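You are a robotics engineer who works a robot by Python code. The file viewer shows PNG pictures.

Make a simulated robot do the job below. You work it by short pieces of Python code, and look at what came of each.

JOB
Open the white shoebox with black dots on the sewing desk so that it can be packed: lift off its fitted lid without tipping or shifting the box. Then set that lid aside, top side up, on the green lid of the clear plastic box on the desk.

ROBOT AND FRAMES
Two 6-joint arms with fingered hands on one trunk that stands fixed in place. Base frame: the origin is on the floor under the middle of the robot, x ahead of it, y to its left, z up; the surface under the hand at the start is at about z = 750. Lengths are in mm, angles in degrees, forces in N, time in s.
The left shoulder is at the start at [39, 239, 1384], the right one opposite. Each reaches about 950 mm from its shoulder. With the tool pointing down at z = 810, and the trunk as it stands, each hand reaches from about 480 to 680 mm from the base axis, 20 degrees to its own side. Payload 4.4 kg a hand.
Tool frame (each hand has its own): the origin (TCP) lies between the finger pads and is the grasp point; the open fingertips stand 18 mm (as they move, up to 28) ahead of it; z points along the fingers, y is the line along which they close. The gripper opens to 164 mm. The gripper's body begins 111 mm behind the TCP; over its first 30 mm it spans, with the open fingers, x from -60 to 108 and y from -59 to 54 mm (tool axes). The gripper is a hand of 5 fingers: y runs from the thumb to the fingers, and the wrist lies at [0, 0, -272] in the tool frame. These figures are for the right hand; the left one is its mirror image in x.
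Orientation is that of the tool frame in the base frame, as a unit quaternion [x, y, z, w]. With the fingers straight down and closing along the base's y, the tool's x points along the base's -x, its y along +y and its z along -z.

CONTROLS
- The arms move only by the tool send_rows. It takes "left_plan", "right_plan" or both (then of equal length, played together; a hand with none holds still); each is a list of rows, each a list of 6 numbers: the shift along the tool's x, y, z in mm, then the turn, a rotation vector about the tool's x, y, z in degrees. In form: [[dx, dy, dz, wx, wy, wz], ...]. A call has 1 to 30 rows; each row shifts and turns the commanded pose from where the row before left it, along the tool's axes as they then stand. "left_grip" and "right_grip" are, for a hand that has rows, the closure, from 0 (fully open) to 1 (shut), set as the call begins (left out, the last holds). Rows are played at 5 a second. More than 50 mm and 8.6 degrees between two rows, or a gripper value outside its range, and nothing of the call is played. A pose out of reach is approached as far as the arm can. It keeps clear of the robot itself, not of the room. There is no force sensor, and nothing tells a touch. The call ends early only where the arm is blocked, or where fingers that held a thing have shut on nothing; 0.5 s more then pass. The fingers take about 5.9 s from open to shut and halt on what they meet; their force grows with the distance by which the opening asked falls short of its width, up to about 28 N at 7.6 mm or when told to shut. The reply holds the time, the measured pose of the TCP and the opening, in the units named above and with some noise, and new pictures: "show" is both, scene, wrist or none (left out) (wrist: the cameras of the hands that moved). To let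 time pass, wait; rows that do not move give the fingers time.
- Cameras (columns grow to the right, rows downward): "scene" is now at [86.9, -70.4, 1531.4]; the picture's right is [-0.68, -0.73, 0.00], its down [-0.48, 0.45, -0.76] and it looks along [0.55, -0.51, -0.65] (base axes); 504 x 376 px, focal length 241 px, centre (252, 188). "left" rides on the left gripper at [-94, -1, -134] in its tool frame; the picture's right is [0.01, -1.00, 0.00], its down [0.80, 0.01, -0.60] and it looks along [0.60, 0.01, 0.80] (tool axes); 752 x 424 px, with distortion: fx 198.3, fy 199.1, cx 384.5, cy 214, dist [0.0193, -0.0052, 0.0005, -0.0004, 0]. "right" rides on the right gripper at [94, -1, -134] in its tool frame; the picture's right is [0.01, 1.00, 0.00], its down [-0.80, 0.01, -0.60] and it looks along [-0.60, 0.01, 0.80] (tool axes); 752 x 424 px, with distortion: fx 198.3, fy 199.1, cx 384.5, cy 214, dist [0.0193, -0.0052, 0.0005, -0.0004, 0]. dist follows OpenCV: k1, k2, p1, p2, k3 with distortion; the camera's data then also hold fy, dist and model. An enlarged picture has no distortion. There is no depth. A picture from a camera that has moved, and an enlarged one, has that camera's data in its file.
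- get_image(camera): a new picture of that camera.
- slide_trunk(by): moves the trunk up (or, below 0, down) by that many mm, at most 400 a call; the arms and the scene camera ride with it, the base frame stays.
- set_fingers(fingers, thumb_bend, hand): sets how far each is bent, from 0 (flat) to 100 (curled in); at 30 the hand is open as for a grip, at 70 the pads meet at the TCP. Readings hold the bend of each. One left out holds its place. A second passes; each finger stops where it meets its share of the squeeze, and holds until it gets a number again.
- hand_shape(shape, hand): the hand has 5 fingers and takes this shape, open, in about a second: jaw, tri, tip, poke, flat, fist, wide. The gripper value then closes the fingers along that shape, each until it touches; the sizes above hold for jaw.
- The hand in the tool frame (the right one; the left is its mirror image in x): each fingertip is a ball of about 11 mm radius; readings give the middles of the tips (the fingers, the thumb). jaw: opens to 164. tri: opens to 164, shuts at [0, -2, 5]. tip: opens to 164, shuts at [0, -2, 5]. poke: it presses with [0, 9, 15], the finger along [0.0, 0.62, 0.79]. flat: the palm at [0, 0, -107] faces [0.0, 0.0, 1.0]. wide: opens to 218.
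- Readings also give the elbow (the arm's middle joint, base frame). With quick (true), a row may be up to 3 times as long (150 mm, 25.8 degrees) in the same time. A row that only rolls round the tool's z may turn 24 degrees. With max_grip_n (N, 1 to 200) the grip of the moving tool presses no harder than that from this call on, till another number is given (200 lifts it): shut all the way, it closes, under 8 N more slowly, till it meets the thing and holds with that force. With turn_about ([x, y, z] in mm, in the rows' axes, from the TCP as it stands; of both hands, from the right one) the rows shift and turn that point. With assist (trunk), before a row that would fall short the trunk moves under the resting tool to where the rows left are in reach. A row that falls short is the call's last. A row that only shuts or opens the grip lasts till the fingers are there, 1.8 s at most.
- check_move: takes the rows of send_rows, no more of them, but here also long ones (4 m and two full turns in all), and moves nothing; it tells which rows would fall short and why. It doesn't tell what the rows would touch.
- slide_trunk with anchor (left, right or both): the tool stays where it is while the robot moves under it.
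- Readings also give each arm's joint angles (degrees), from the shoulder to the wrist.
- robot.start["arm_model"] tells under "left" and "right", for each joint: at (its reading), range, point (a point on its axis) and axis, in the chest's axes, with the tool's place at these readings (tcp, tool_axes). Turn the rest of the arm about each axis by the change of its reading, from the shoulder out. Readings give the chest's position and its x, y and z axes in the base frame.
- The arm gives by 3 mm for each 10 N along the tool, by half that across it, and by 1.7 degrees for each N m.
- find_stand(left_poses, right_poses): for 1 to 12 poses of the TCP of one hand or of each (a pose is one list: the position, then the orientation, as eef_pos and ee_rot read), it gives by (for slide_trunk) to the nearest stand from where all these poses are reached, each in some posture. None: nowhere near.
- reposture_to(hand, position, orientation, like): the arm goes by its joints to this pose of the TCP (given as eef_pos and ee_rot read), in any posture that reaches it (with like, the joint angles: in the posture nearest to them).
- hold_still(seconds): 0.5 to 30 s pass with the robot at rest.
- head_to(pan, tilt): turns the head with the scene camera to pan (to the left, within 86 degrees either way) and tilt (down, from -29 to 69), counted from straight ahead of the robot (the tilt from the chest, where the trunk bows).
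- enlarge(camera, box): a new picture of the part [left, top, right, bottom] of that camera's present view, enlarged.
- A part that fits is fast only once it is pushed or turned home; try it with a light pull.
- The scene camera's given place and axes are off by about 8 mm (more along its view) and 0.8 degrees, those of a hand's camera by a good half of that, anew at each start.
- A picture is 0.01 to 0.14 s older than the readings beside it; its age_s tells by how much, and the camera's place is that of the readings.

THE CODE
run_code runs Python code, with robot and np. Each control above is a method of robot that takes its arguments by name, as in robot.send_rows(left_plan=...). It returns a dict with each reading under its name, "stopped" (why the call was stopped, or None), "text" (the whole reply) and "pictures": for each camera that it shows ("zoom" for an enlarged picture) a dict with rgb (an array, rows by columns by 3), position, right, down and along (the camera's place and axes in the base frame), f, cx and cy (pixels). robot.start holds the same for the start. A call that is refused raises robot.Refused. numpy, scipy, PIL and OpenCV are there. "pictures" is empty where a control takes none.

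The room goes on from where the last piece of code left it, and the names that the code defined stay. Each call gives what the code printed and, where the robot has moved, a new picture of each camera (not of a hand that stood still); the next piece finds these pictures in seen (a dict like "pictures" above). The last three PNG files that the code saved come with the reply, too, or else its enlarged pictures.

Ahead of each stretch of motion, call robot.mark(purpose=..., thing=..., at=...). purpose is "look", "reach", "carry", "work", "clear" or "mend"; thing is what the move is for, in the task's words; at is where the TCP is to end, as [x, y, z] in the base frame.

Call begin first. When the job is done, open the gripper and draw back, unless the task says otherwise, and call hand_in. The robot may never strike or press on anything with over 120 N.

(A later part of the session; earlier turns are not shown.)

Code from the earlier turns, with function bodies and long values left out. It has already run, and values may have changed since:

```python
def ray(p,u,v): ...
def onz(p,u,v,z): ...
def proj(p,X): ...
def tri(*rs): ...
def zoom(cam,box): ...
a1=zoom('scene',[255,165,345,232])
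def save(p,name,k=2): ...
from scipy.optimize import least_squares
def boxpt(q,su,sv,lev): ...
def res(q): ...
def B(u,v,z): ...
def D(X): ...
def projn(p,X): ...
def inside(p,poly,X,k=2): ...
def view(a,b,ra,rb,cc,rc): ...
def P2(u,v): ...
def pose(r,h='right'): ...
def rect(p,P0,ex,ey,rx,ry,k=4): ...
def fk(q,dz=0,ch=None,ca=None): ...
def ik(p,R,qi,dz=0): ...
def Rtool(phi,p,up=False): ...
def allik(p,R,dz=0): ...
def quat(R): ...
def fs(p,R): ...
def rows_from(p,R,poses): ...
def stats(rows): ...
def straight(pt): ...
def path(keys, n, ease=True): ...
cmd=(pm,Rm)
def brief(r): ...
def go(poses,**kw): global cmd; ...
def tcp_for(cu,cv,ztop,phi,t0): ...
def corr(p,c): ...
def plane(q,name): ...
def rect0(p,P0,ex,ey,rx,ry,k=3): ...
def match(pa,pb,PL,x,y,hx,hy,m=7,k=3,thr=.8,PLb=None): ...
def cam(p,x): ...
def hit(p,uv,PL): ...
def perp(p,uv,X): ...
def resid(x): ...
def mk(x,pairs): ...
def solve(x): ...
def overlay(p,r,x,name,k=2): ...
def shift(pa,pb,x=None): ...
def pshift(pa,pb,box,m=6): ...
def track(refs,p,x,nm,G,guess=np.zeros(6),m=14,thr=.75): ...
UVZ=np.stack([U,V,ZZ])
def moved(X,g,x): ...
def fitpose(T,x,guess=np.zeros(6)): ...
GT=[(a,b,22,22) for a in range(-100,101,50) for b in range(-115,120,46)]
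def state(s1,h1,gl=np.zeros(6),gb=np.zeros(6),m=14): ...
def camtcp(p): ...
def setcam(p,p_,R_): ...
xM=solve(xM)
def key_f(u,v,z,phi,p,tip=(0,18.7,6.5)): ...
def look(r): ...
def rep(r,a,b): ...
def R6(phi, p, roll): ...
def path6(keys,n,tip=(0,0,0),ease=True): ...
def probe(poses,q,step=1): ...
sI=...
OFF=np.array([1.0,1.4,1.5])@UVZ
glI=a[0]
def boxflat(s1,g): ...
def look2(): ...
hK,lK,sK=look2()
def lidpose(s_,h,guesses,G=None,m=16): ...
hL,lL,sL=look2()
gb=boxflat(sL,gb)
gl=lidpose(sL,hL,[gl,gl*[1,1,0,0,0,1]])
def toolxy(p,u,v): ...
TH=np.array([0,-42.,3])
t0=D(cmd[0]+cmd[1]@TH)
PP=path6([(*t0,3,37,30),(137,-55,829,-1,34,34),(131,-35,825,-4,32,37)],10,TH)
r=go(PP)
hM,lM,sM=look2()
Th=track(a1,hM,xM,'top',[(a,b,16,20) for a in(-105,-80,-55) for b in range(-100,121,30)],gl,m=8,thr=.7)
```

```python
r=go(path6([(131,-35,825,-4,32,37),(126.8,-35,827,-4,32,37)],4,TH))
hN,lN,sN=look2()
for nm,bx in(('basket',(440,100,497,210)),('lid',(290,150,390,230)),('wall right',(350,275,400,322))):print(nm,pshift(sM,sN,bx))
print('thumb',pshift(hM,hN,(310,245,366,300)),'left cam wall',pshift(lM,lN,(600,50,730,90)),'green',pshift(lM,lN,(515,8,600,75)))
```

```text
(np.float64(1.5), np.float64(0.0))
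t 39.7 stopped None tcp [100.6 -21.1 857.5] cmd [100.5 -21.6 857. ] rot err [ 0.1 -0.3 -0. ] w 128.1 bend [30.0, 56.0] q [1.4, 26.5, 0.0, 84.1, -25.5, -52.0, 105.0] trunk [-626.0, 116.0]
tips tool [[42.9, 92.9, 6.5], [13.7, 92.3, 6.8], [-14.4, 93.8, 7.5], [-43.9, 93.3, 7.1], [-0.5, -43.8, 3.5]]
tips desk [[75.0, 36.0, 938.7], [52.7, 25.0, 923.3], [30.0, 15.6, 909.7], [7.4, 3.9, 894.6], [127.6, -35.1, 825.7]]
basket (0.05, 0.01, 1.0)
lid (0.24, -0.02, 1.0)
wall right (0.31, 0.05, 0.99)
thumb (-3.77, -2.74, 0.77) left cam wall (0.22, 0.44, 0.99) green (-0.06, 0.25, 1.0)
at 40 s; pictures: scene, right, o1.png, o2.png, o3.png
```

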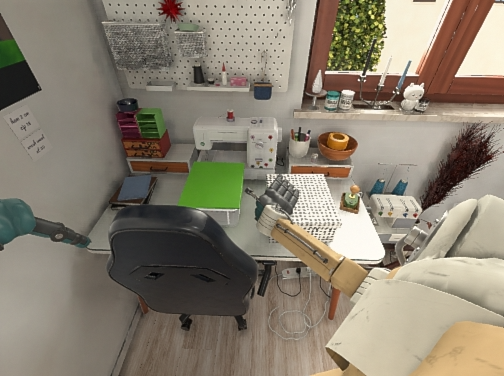

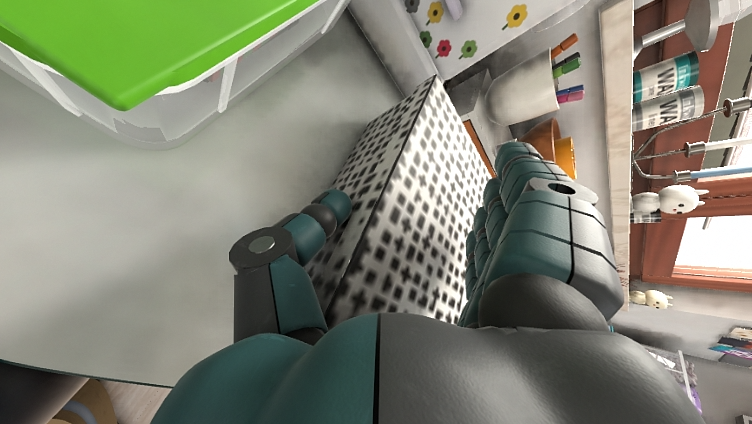

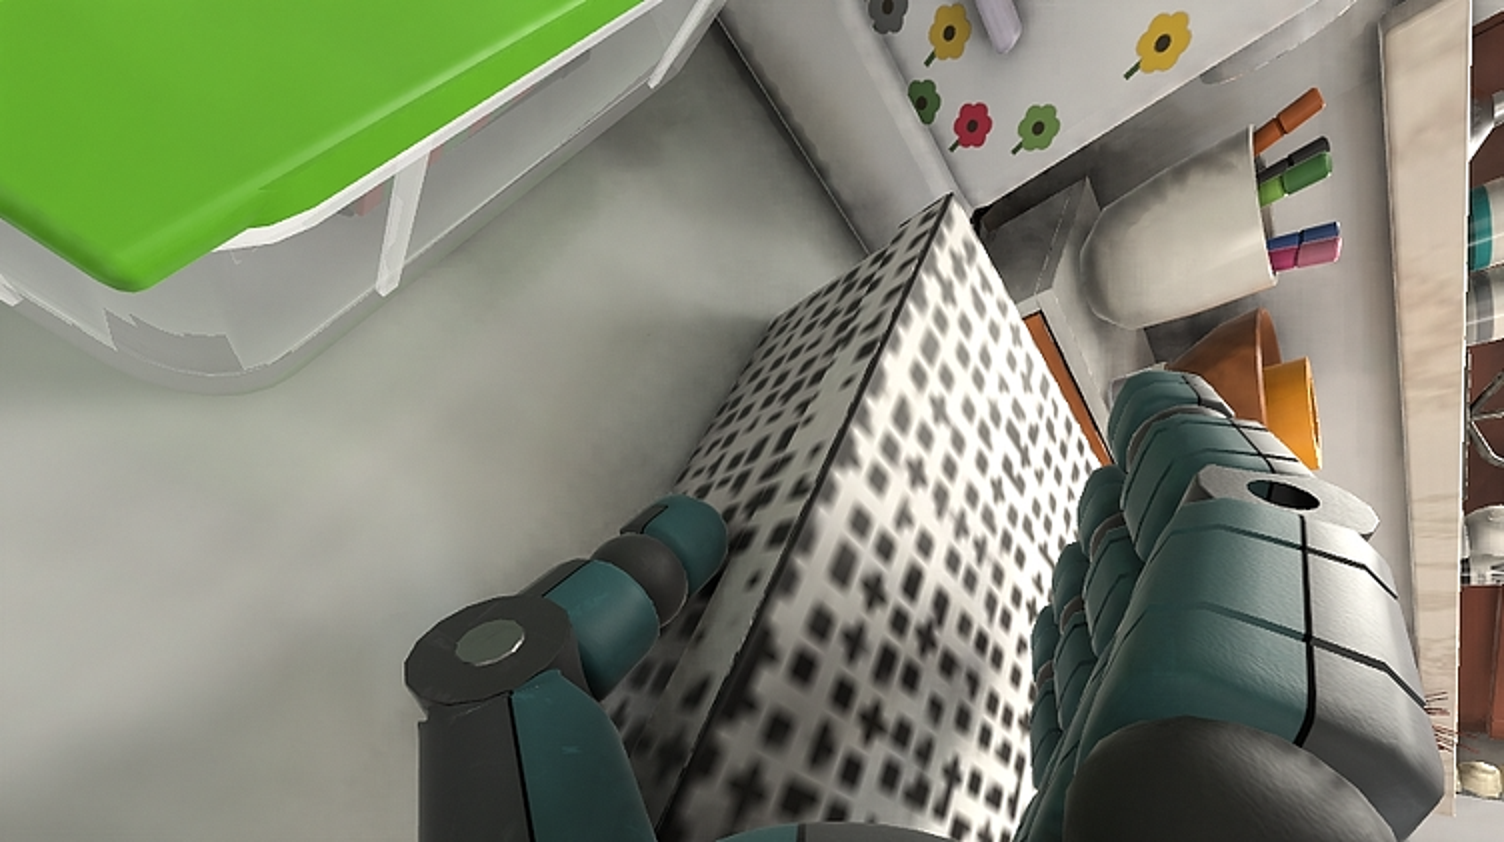

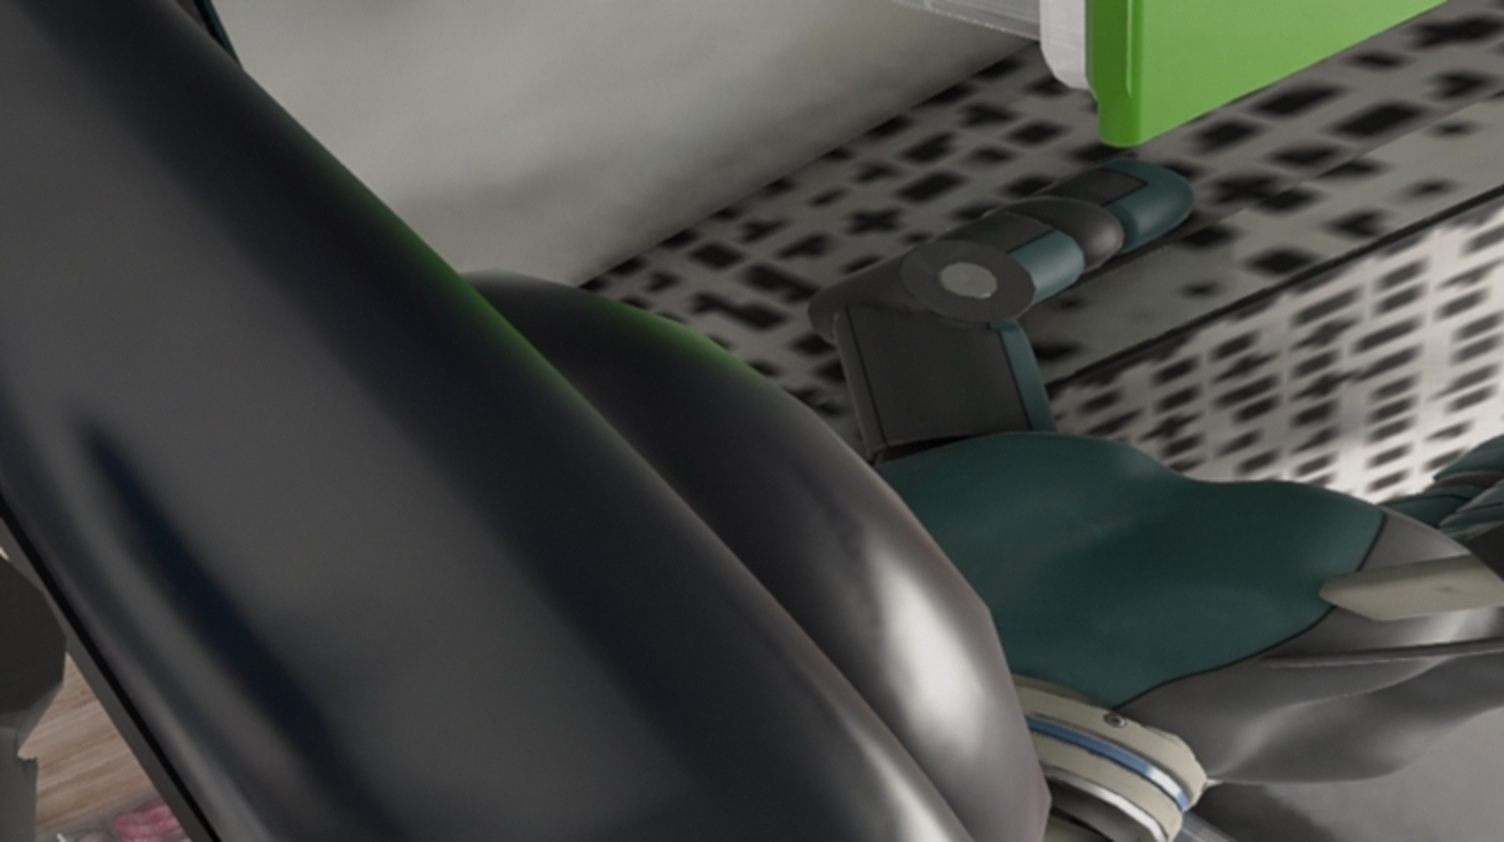

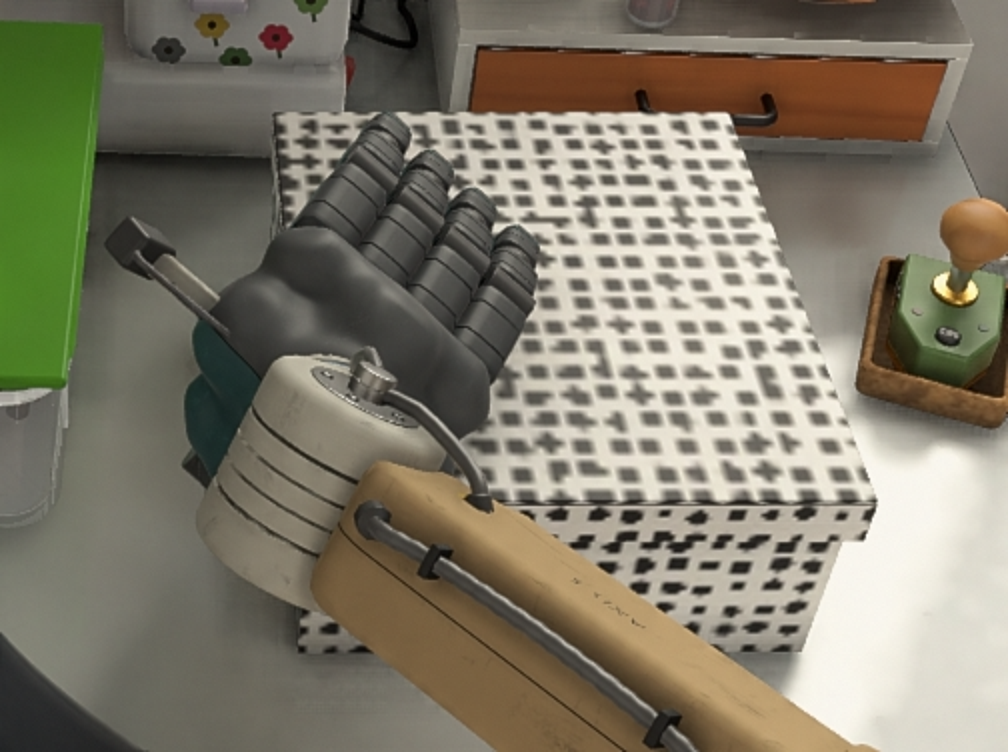

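```python
PP=path6([(126.8,-35,827,-4,32,37),(126.4,-35,849,-4,32,37)],8,TH)
robot.mark(purpose='work',thing='left edge of the shoebox lid, raised',at=[float(x) for x in PP[-1][0]])
r=go(PP)
hO,lO,sO=look2()
gb=boxflat(sO,gb);gl=lidpose(sO,hO,[gl,gl+[0,0,8,0,3.5,0]])
```

```text
(np.float64(3.7), np.float64(0.0))
t 41.8 stopped None tcp [100.  -19.8 879. ] cmd [100.1 -21.6 879. ] rot err [ 0.1 -0.3 -0. ] w 124.0 bend [30.0, 56.0] q [0.9, 28.0, 0.0, 87.9, -22.9, -55.1, 103.3] trunk [-626.0, 116.0]
tips tool [[42.9, 92.9, 6.5], [13.7, 92.3, 6.8], [-14.4, 93.8, 7.5], [-43.9, 93.3, 7.1], [0.3, -39.3, 0.9]]
tips desk [[74.3, 37.3, 960.2], [52.1, 26.3, 944.8], [29.3, 16.9, 931.2], [6.8, 5.2, 916.1], [124.9, -33.9, 852.1]]
box [-19.68, 9.05, 3.67] 7 0.03 centre shift [-10.5   8.7   0. ]
lid [-22.93, 9.61, 6.88, 0.13, 4.13, 3.66] (np.float64(0.01), 15)
at 42 s; pictures: scene, right, o1.png, o2.png, o3.png
```

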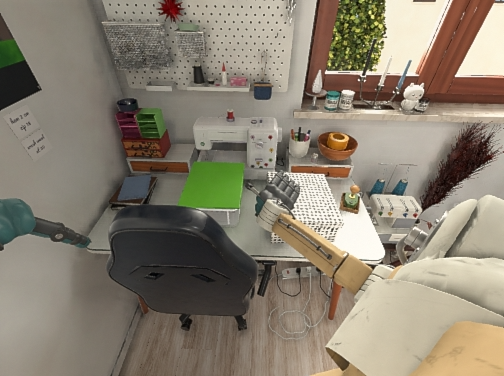

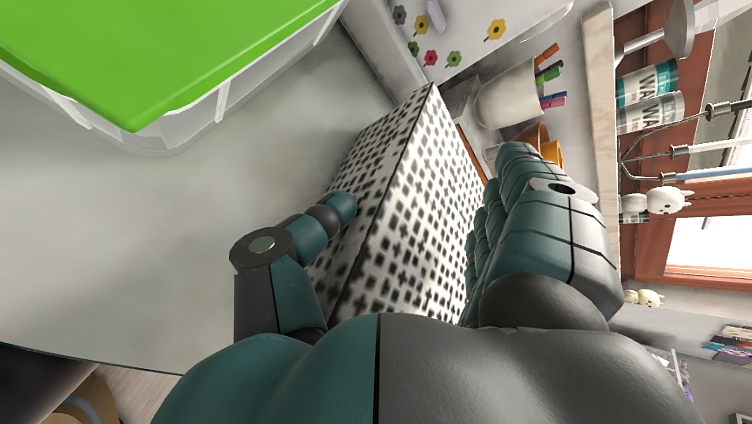

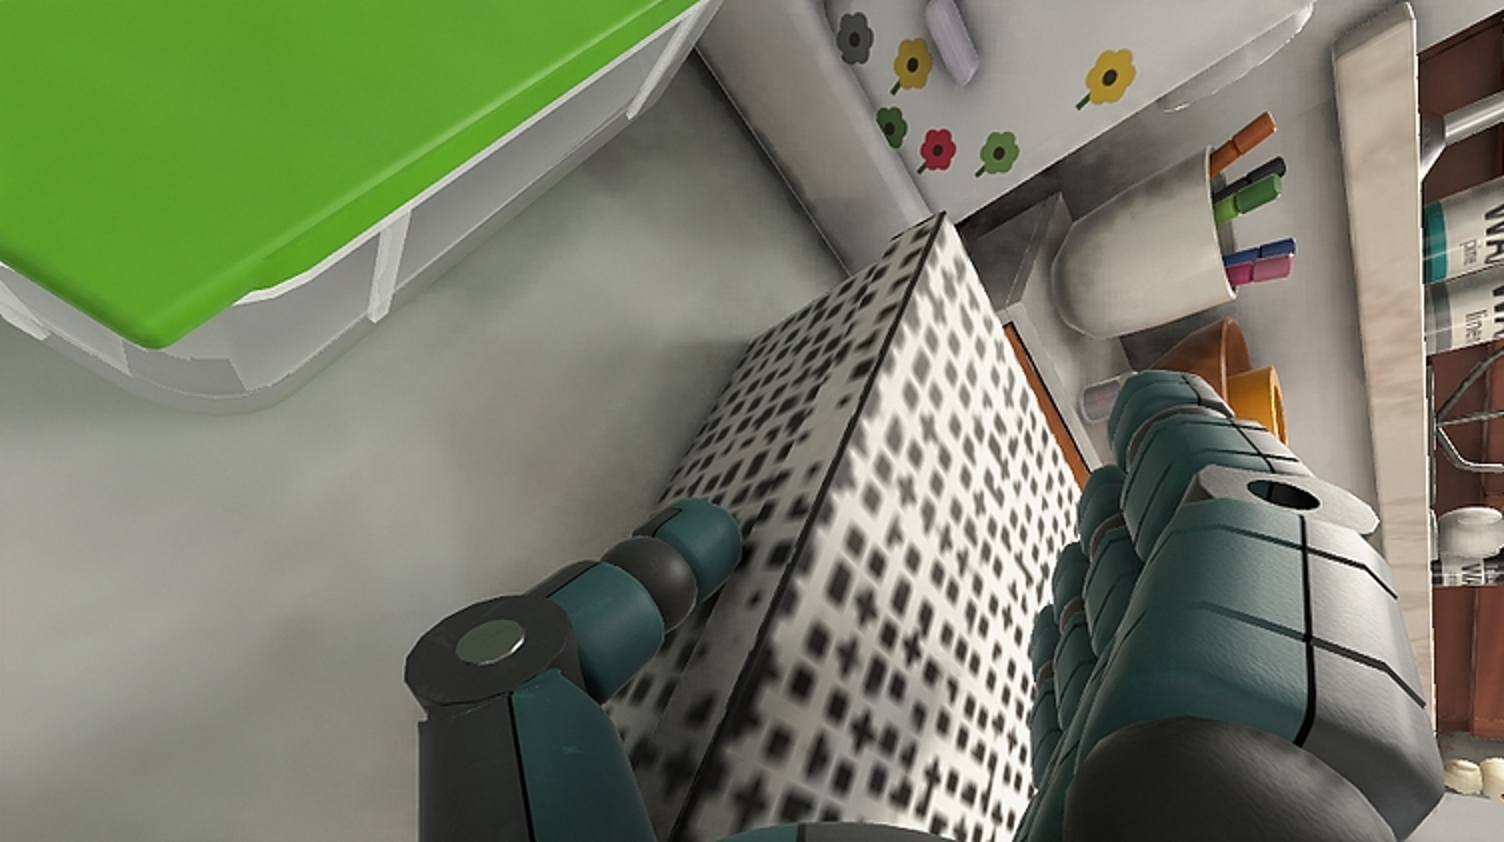

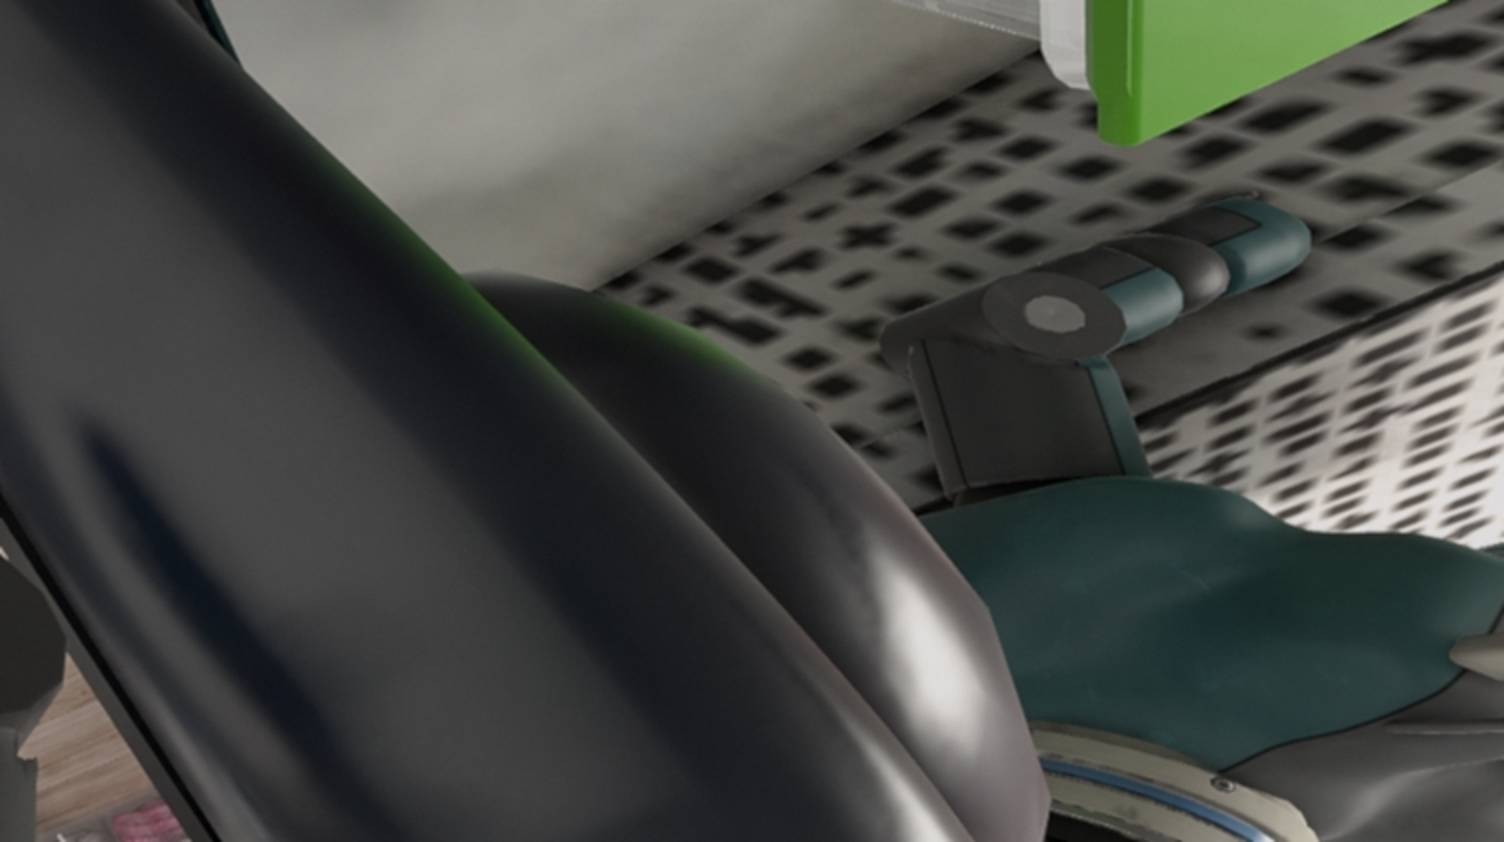

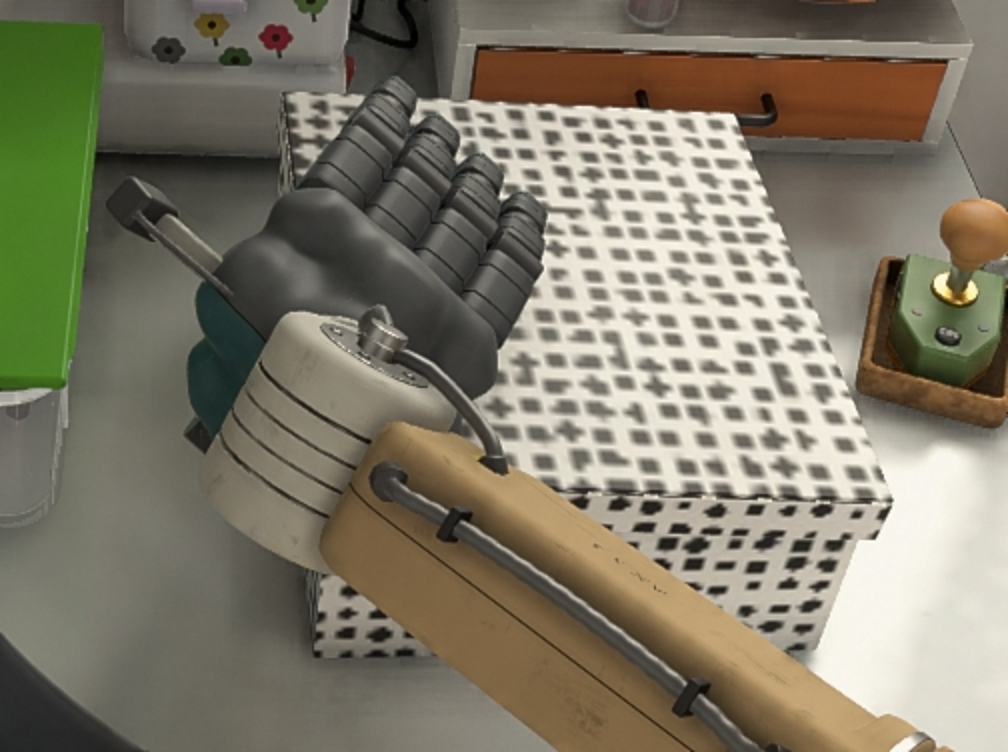

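```python
A_=(-4,32,37)
PP=path6([(126.4,-35,849,*A_),(126.3,-35,860,*A_),(125.2,-35,866,*A_),(123.5,-35,873,*A_),(119,-35,882,*A_)],8,TH,False)
robot.mark(purpose='work',thing='left edge of the shoebox lid, raised over the rim',at=[float(x) for x in PP[-1][0]])
r=go(PP)
hP,lP,sP=look2()
gb=boxflat(sP,gb);gl=lidpose(sP,hP,[gl+[-5,0,4,0,1.7,0],gl+[-5,0,10,0,4.5,0],gl+[-5,0,16,0,7.3,0]])
```

```text
(np.float64(4.4), np.float64(0.0))
t 43.9 stopped None tcp [ 93.3 -20.7 911.9] cmd [ 92.7 -21.6 912. ] rot err [ 0.1 -0.2  0.1] w 125.4 bend [30.0, 57.0] q [-0.3, 31.3, 0.0, 93.8, -18.7, -59.6, 101.6] trunk [-626.0, 116.0]
tips tool [[42.9, 92.9, 6.5], [13.7, 92.3, 6.8], [-14.4, 93.8, 7.5], [-43.9, 93.3, 7.1], [-0.2, -40.9, 3.1]]
tips desk [[67.3, 36.4, 993.0], [45.1, 25.4, 977.5], [22.4, 16.0, 963.8], [-0.0, 4.3, 948.7], [118.8, -33.7, 882.6]]
box [-20.97, 9.02, 3.73] 8 0.04 centre shift [-11.6   8.7   0. ]
lid [-23.92, 11.29, -2.28, -0.16, 0.08, 4.43] (np.float64(0.01), 13)
at 44 s; pictures: scene, right, o1.png, o2.png, o3.png
```

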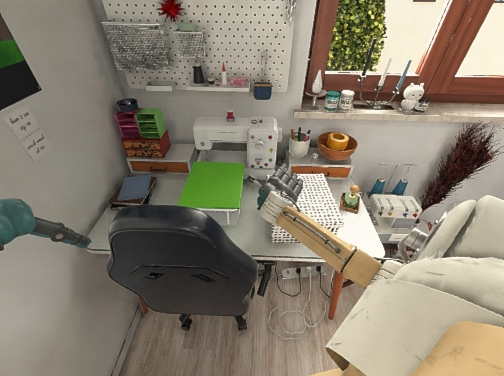

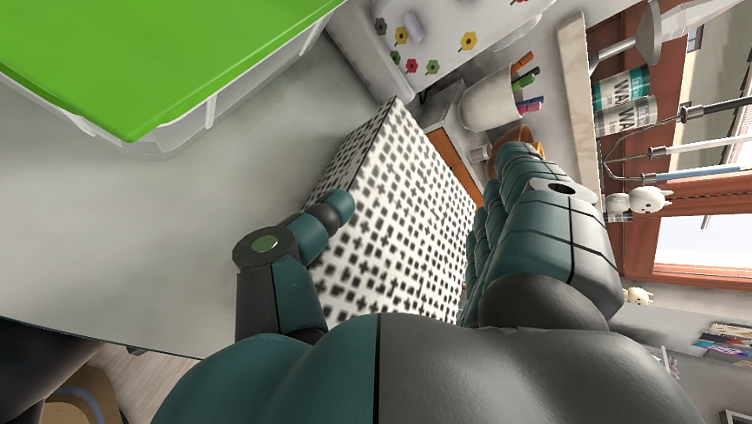

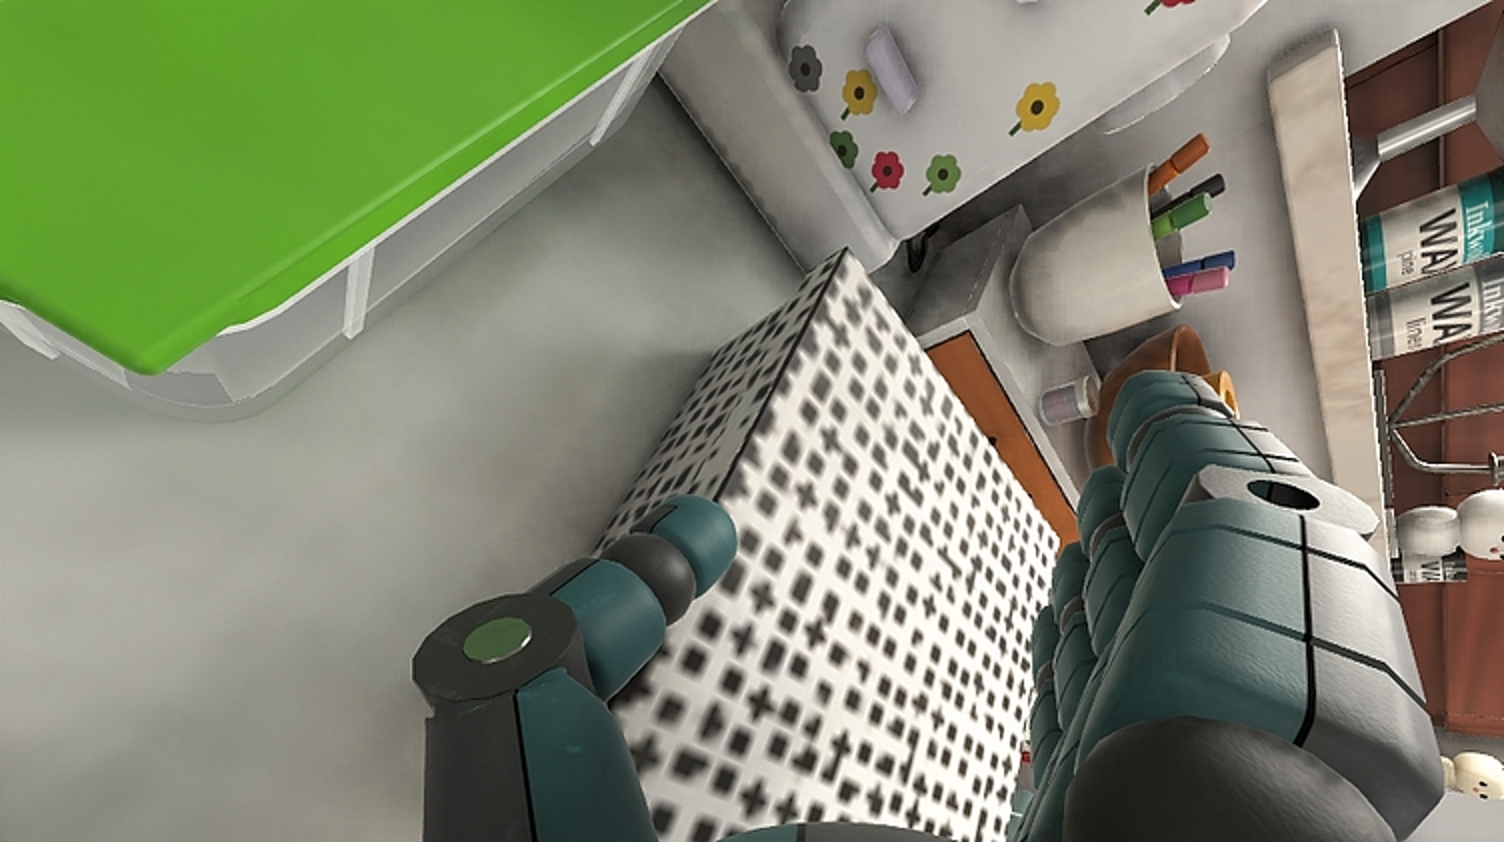

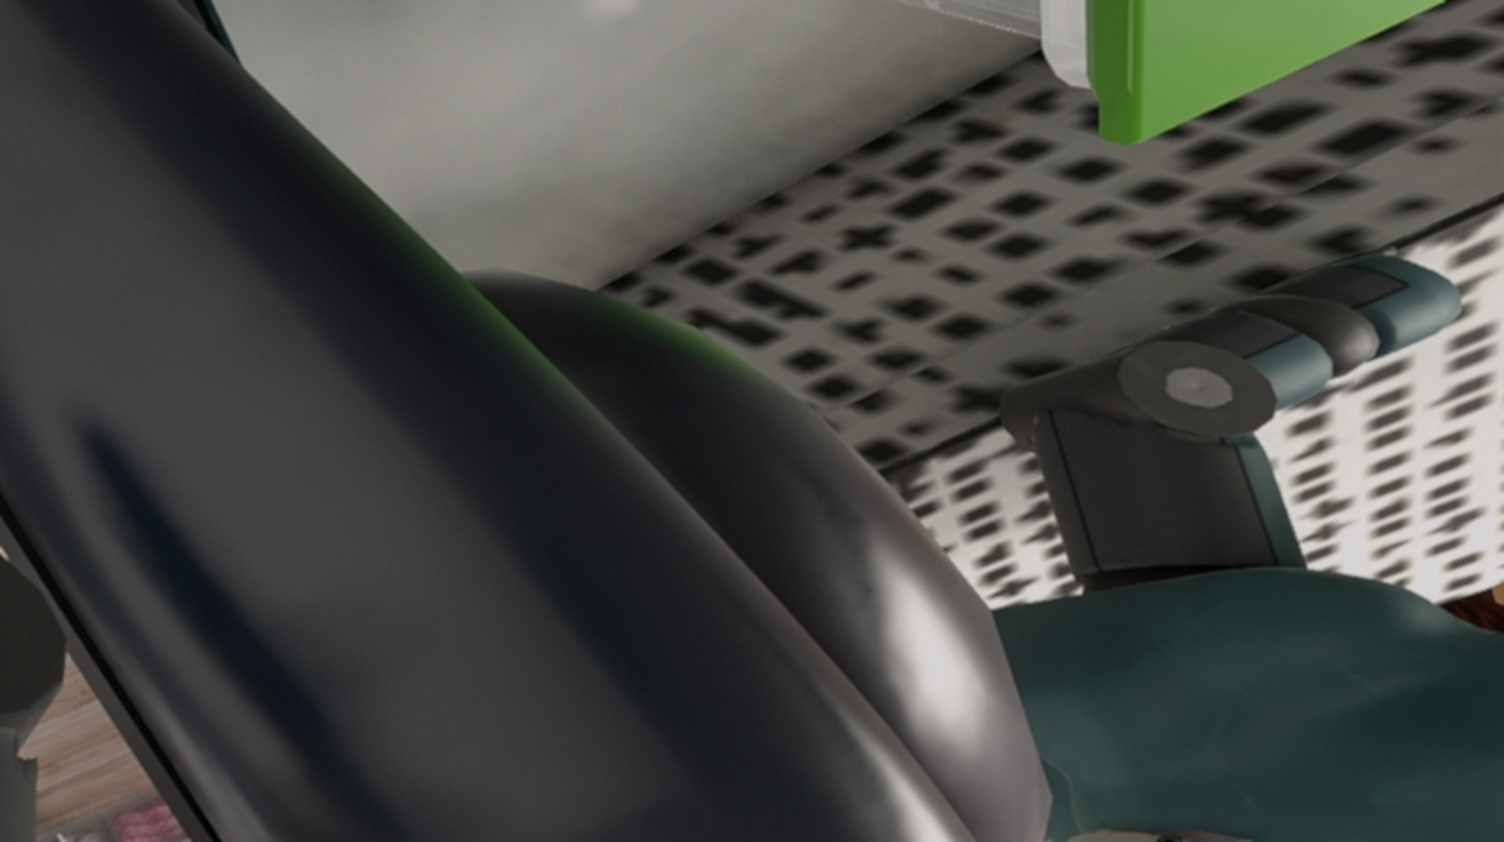

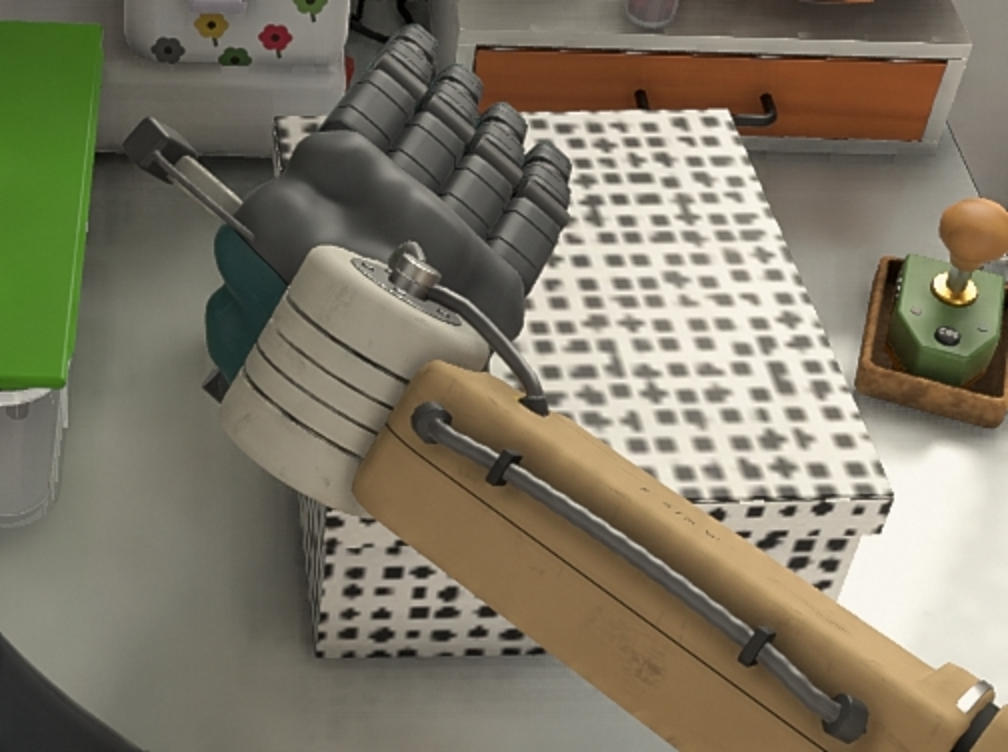

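```python
OFF=np.array([0.3,1.0,0.2])@UVZ
F0=np.array([43,43.8,7.]);f0=D(cmd[0]+cmd[1]@F0)
glf=gl*[1,1,0,0,0,1]+[0,-1.5,0,0,0,0]
for sv in(-.45,-.6):print('right skirt',D(moved(boxpt(xM[:9],-1,sv,'s'),glf,xM)))
print('basket',[D(onz(cam(sP,xM),u/2,v/2,785)) for u,v in[(857,366),(1000,400)]])
K=[(*f0,-4,32,37),(40,-15,972,0,35,25),(-130,-40,960,9,42,4),(-172,-43,915,12,45,0),(-168,-43,854,12,45,0)]
PP=path6(K,24,F0);q=probe(PP,np.array(r['right_joint angles']),3)
for p_,R_ in PP[::2]:print('thumb',D(p_+R_@[0,-47,3]),'f0',D(p_+R_@F0),'f3',D(p_+R_@(F0*[-1,1,1])),'cam',D(p_+R_@[94,0,-134]))
```

```text
right skirt [-151.5  -43.1  839.9]
right skirt [-153.2  -64.7  839.9]
basket [array([-198.9,   44.6,  785. ]), array([-270.3,   22.3,  785. ])]
tcp [ 67.5 -35.5 919.3] q [ -4.3  35.   97.3 -14.2 -59.1  97. ] 0.0 chair [185, 157, 183] low finger [-20.3  -3.3 961.9] PIP [ 102.9 -106.8  906.4]
tcp [ 22.8 -53.2 928.4] q [-12.4  43.6 103.3  -6.3 -57.3  92.6] 0.0 chair [199, 193, 205] low finger [-56.1 -10.2 978.1] PIP [  48.8 -128.4  914.8]
tcp [-39.5 -62.8 931.5] q [-22.7  56.1 105.    1.5 -49.2  91.9] 0.0 chair [226, 255, 236] low finger [-106.2   -8.5  987.5] PIP [ -25.  -141.1  918.4]
tcp [-111.5  -68.2  932.5] q [-34.6  69.2 102.2   4.5 -35.5  95.3] 0.0 chair [262, 330, 290] low finger [-163.8   -3.8  993. ] PIP [-109.1 -148.1  921.2]
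tcp [-173.9  -69.8  930.1] q [-43.4  77.2  95.9   2.1 -21.3  99. ] 0.0 chair [308, 400, 346] low finger [-212.7    2.3  992.1] PIP [-182.1 -149.6  921.7]
tcp [-220.2  -69.2  895.8] q [-41.3  72.5  84.6  24.5  -9.9  65.8] 0.0 chair [339, 448, 384] low finger [-247.9    8.7  956.7] PIP [-236.7 -148.1  891.4]
tcp [-220.7  -69.2  855.5] q [-35.   64.5  78.3  41.3 -10.   39.8] 0.0 chair [330, 442, 373] low finger [-248.1    8.9  916.3] PIP [-237.5 -148.   851.2]
tcp [-217.5  -69.2  828. ] q [-31.   59.7  73.9  48.8 -10.   26.8] 0.0 chair [321, 437, 365] low finger [-244.9    8.9  888.8] PIP [-234.3 -148.   823.7]
thumb [115.4 -40.9 880. ] f0 [ 93.4  13.9 961.4] f3 [ 25.6 -17.4 918.7] cam [ 168.1 -103.8 1031.9]
thumb [ 93.6 -53.5 884.5] f0 [ 78.5   3.7 965.9] f3 [  7.1 -24.8 927.1] cam [ 150.5 -116.6 1034.8]
thumb [ 61.9 -68.6 890. ] f0 [ 56.3  -8.9 970.8] f3 [-19.2 -33.  937.5] cam [ 124.2 -132.7 1037.8]
thumb [ 22.1 -79.8 892.6] f0 [ 27.1 -18.2 971.9] f3 [-52.3 -36.7 944.6] cam [  89.5 -145.6 1037.4]
thumb [-26.4 -88.1 894. ] f0 [-10.1 -25.6 971. ] f3 [-92.6 -37.4 950.1] cam [  45.6 -156.7 1035.1]
thumb [-79.6 -93.9 894.8] f0 [-52.  -31.8 968.8] f3 [-136.6  -36.3  954.3] cam [  -3.9 -166.3 1032.1]
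thumb [-131.2  -97.4  894.6] f0 [-93.5 -36.6 965.2] f3 [-179.   -33.8  956.2] cam [ -53.2 -173.6 1028.5]
thumb [-175.1  -99.   893.2] f0 [-129.   -39.9  960.2] f3 [-214.4  -30.7  955.6] cam [ -96.1 -178.3 1024.6]
thumb [-215.1  -99.6  875.2] f0 [-161.4  -42.3  938. ] f3 [-246.   -26.6  937. ] cam [-136.2 -180.9 1005.5]
thumb [-228.   -99.6  846.5] f0 [-172.   -43.   907.9] f3 [-256.1  -25.1  907.9] cam [-149.3 -181.4  976.6]
thumb [-227.2  -99.6  820.1] f0 [-171.2  -43.   881.5] f3 [-255.3  -25.1  881.5] cam [-148.5 -181.4  950.2]
thumb [-225.1  -99.6  799.4] f0 [-169.1  -43.   860.8] f3 [-253.2  -25.1  860.8] cam [-146.4 -181.4  929.5]
at 44 s; pictures: none, as the robot has not moved
```

```python
K=[(*f0,-4,32,37),(45,-15,982,0,36,25),(-130,-40,965,5,46,4),(-172,-43,915,7,50,0),(-166,-43,853,7,50,0)]
PP=path6(K,24,F0)
robot.mark(purpose='mend',thing='shoebox, nudged back to its place',at=[float(x) for x in PP[-1][0]])
r=go(PP,right_grip=0.6)
hQ,lQ,sQ=look2()
gb=boxflat(sQ,gb)
def lidflat(s1,g,h=None):
    T=track(a1,s1,xM,'top',GT,g,m=12)
    f=least_squares(lambda y:np.concatenate([perp(c,uv,moved(X,np.array([y[0],y[1],0,0,0,y[2]]),xM)) for X,c,uv in T]),[g[0],g[1],g[5]],loss='cauchy',f_scale=.7)
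    print('lid',np.round(f.x,2).tolist(),len(T),np.median(np.abs(f.fun)).round(2));return np.array([f.x[0],f.x[1],0,0,0,f.x[2]])
gl=lidflat(sQ,glf)
```

```text
(np.float64(24.9), np.float64(3.2))
t 49.2 stopped None tcp [-215.   -73.5  829.3] cmd [-213.3  -75.5  830.2] rot err [0.1 0.  0.3] w 64.7 bend [54.0, 54.0] q [-32.2, 62.7, 0.0, 79.5, 39.1, -19.2, 44.0] trunk [-626.0, 116.0]
tips tool [[43.9, 43.5, 7.4], [13.7, 44.0, 6.9], [-13.1, 43.8, 7.5], [-43.2, 43.5, 7.6], [-0.1, -46.0, 3.0]]
tips desk [[-167.0, -40.8, 851.7], [-197.0, -37.2, 852.3], [-223.6, -33.8, 851.6], [-253.5, -30.4, 851.2], [-218.9, -106.6, 797.5]]
box [-17.77, 4.28, 5.58] 9 0.16 centre shift [-3.8  3.5  0. ]
lid [-31.81, 5.92, 4.97] 30 0.03
at 49 s; pictures: scene, right, o1.png, o2.png, o3.png
```

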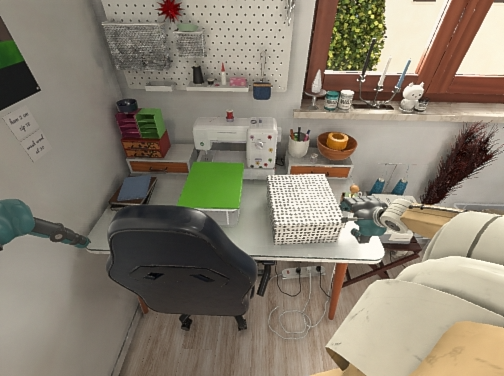

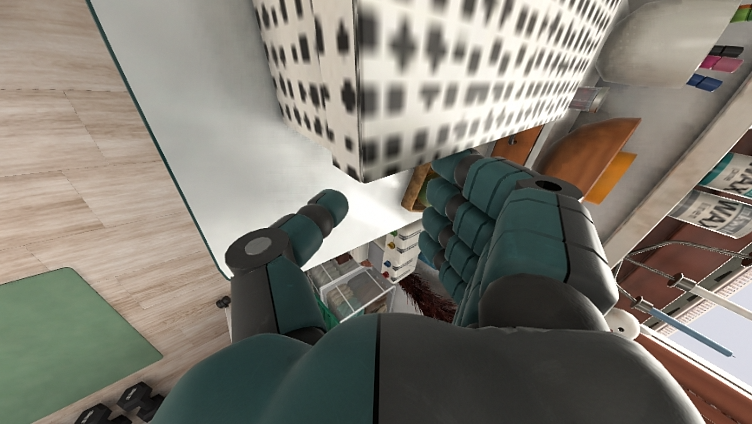

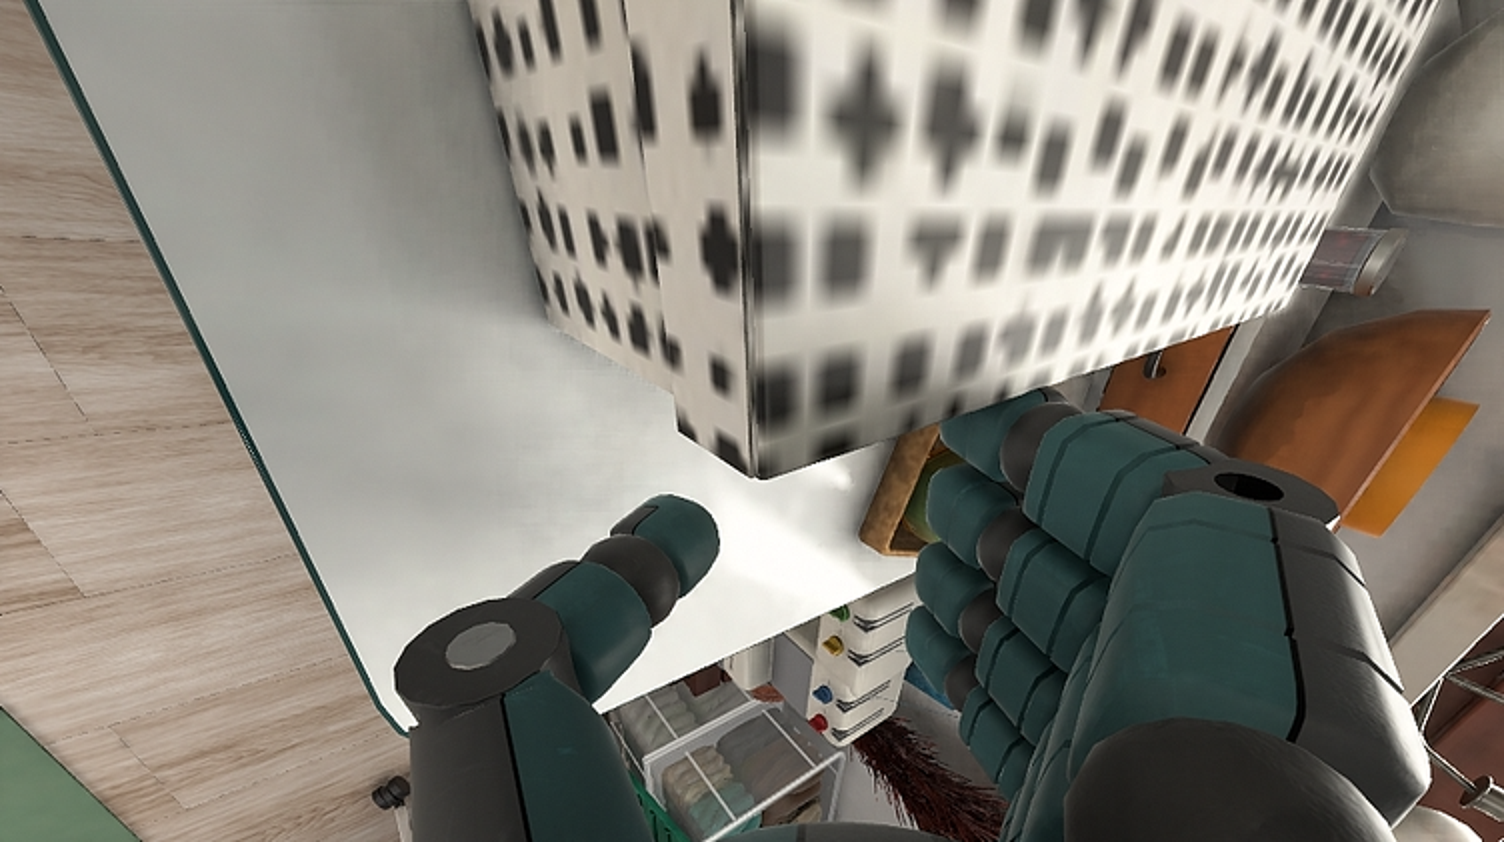

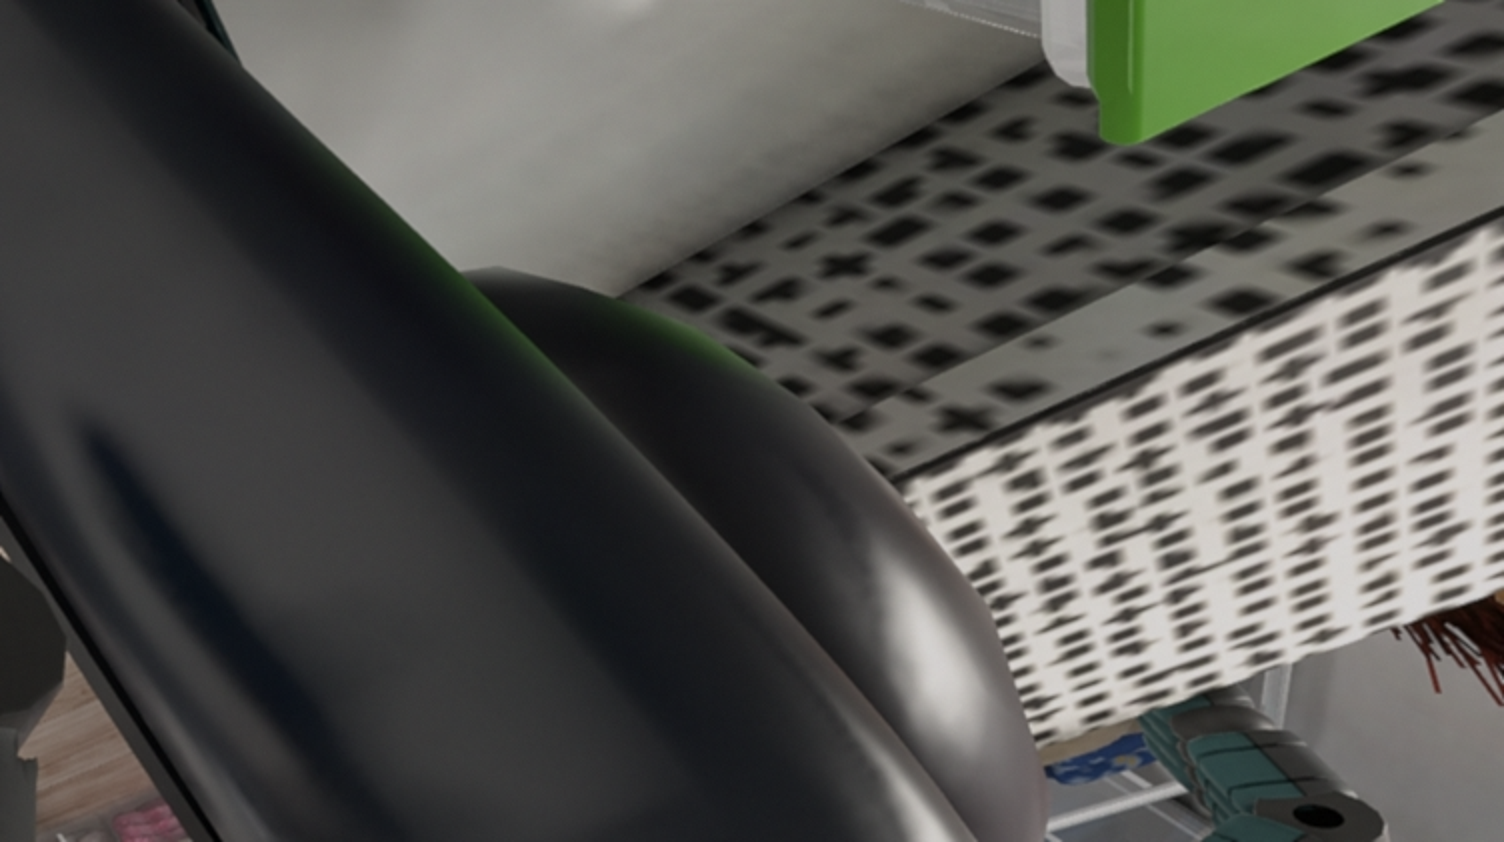

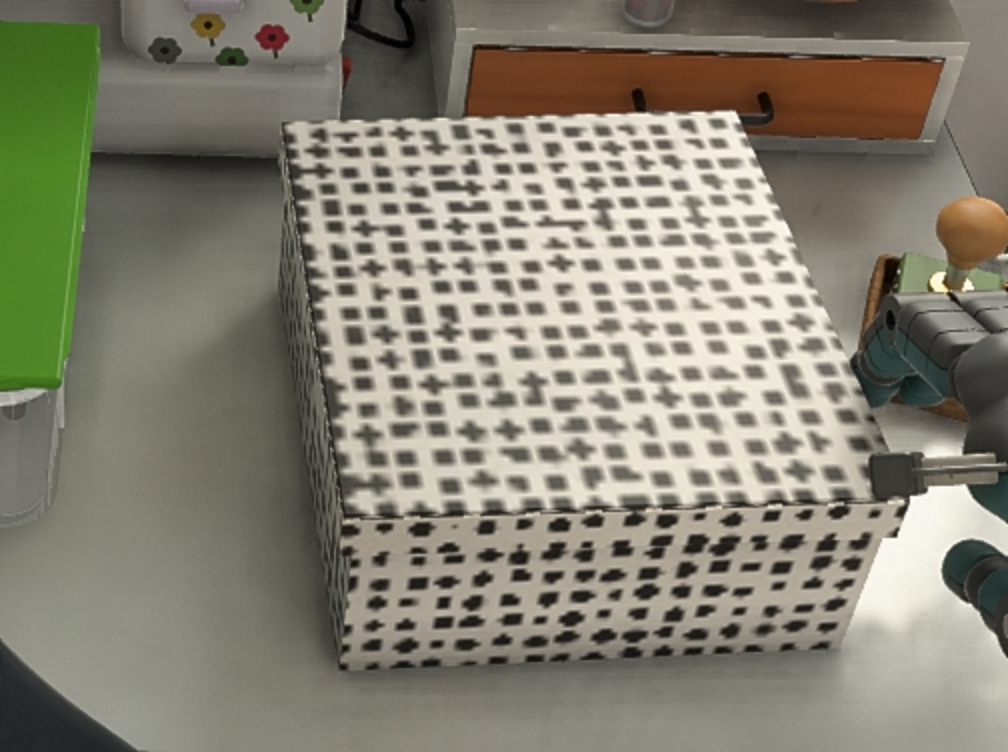

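```python
gb=boxflat(sQ,gl.copy())
print('skirt',D(moved(boxpt(xM[:9],-1,-.42,'s'),gl,xM)))
c=cam(hQ,xM)
print('hand cam: lid corner',D(onz(c,760/2,478/2,868.4)),'model',D(moved(boxpt(xM[:9],-1,-1,'t'),gl,xM)))
print('hand cam: box corner',D(onz(c,551/2,324/2,749)),'model',D(moved(boxpt(xM[:9],-1,-1,'b'),gb,xM)))
c0=boxpt(xM[:9],0,0,'t');print('lid centre shift',D(moved(c0,gl,xM))-D(c0))
```

```text
box [-33.93, 6.02, 5.6] 27 0.02 centre shift [-19.9   5.3   0. ]
skirt [-158.1  -41.6  839.9]
hand cam: lid corner [-162.7 -127.4  868.4] model [-165.7 -124.9  868.3]
hand cam: box corner [-161.8 -120.6  749. ] model [-162.8 -119.4  749. ]
lid centre shift [-19.3   5.3   0. ]
at 49 s; pictures: none, as the robot has not moved
```

```python
g0=gl.copy();b0=gb.copy()
PP=path6([(-166,-43,853,7,50,0),(-155,-61,853,7,50,0)],7,F0)
robot.mark(purpose='mend',thing='shoebox, nudged back to its place',at=[float(x) for x in PP[-1][0]])
r=go(PP)
hR,lR,sR=look2()
def lidflat2(s1,gs):
    best=None
    for g in gs:
        g=np.array([g[0],g[1],0,0,0,g[2]]);T=track(a1,s1,xM,'top',GT,g,m=12,thr=.9)
        if best is None or len(T)>best[0]:best=(len(T),g)
    return lidflat(s1,lidflat(s1,best[1]))
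gl=lidflat2(sR,[(-20,0,2),(-20,3,3.5)]);gb=boxflat(sR,gl.copy())
X=boxpt(xM[:9],-1,-.42,'s');print('contact point moved',D(moved(X,gl,xM))-D(moved(X,g0,xM)))
```

```text
(np.float64(4.0), np.float64(0.0))
t 51.7 stopped None tcp [-201.   -92.9  830.1] cmd [-202.3  -93.5  830.2] rot err [0.2 0.1 0.3] w 64.9 bend [54.0, 54.0] q [-34.7, 62.5, 0.0, 84.7, 29.8, -21.1, 53.9] trunk [-626.0, 116.0]
tips tool [[43.0, 44.3, 6.2], [14.4, 44.3, 6.0], [-13.8, 45.2, 5.7], [-43.3, 44.6, 5.4], [-0.1, -46.0, 3.0]]
tips desk [[-153.9, -60.3, 853.9], [-182.3, -57.0, 853.9], [-210.2, -53.2, 854.6], [-239.6, -50.3, 854.3], [-204.9, -126.1, 798.3]]
lid [-13.51, -1.95, 1.58] 30 0.01
lid [-13.5, -1.94, 1.58] 30 0.01
box [-15.57, -1.88, 2.21] 27 0.01 centre shift [-10.  -2.   0.]
contact point moved [ 12.9 -15.2   0. ]
at 52 s; pictures: scene, right, o1.png, o2.png, o3.png
```

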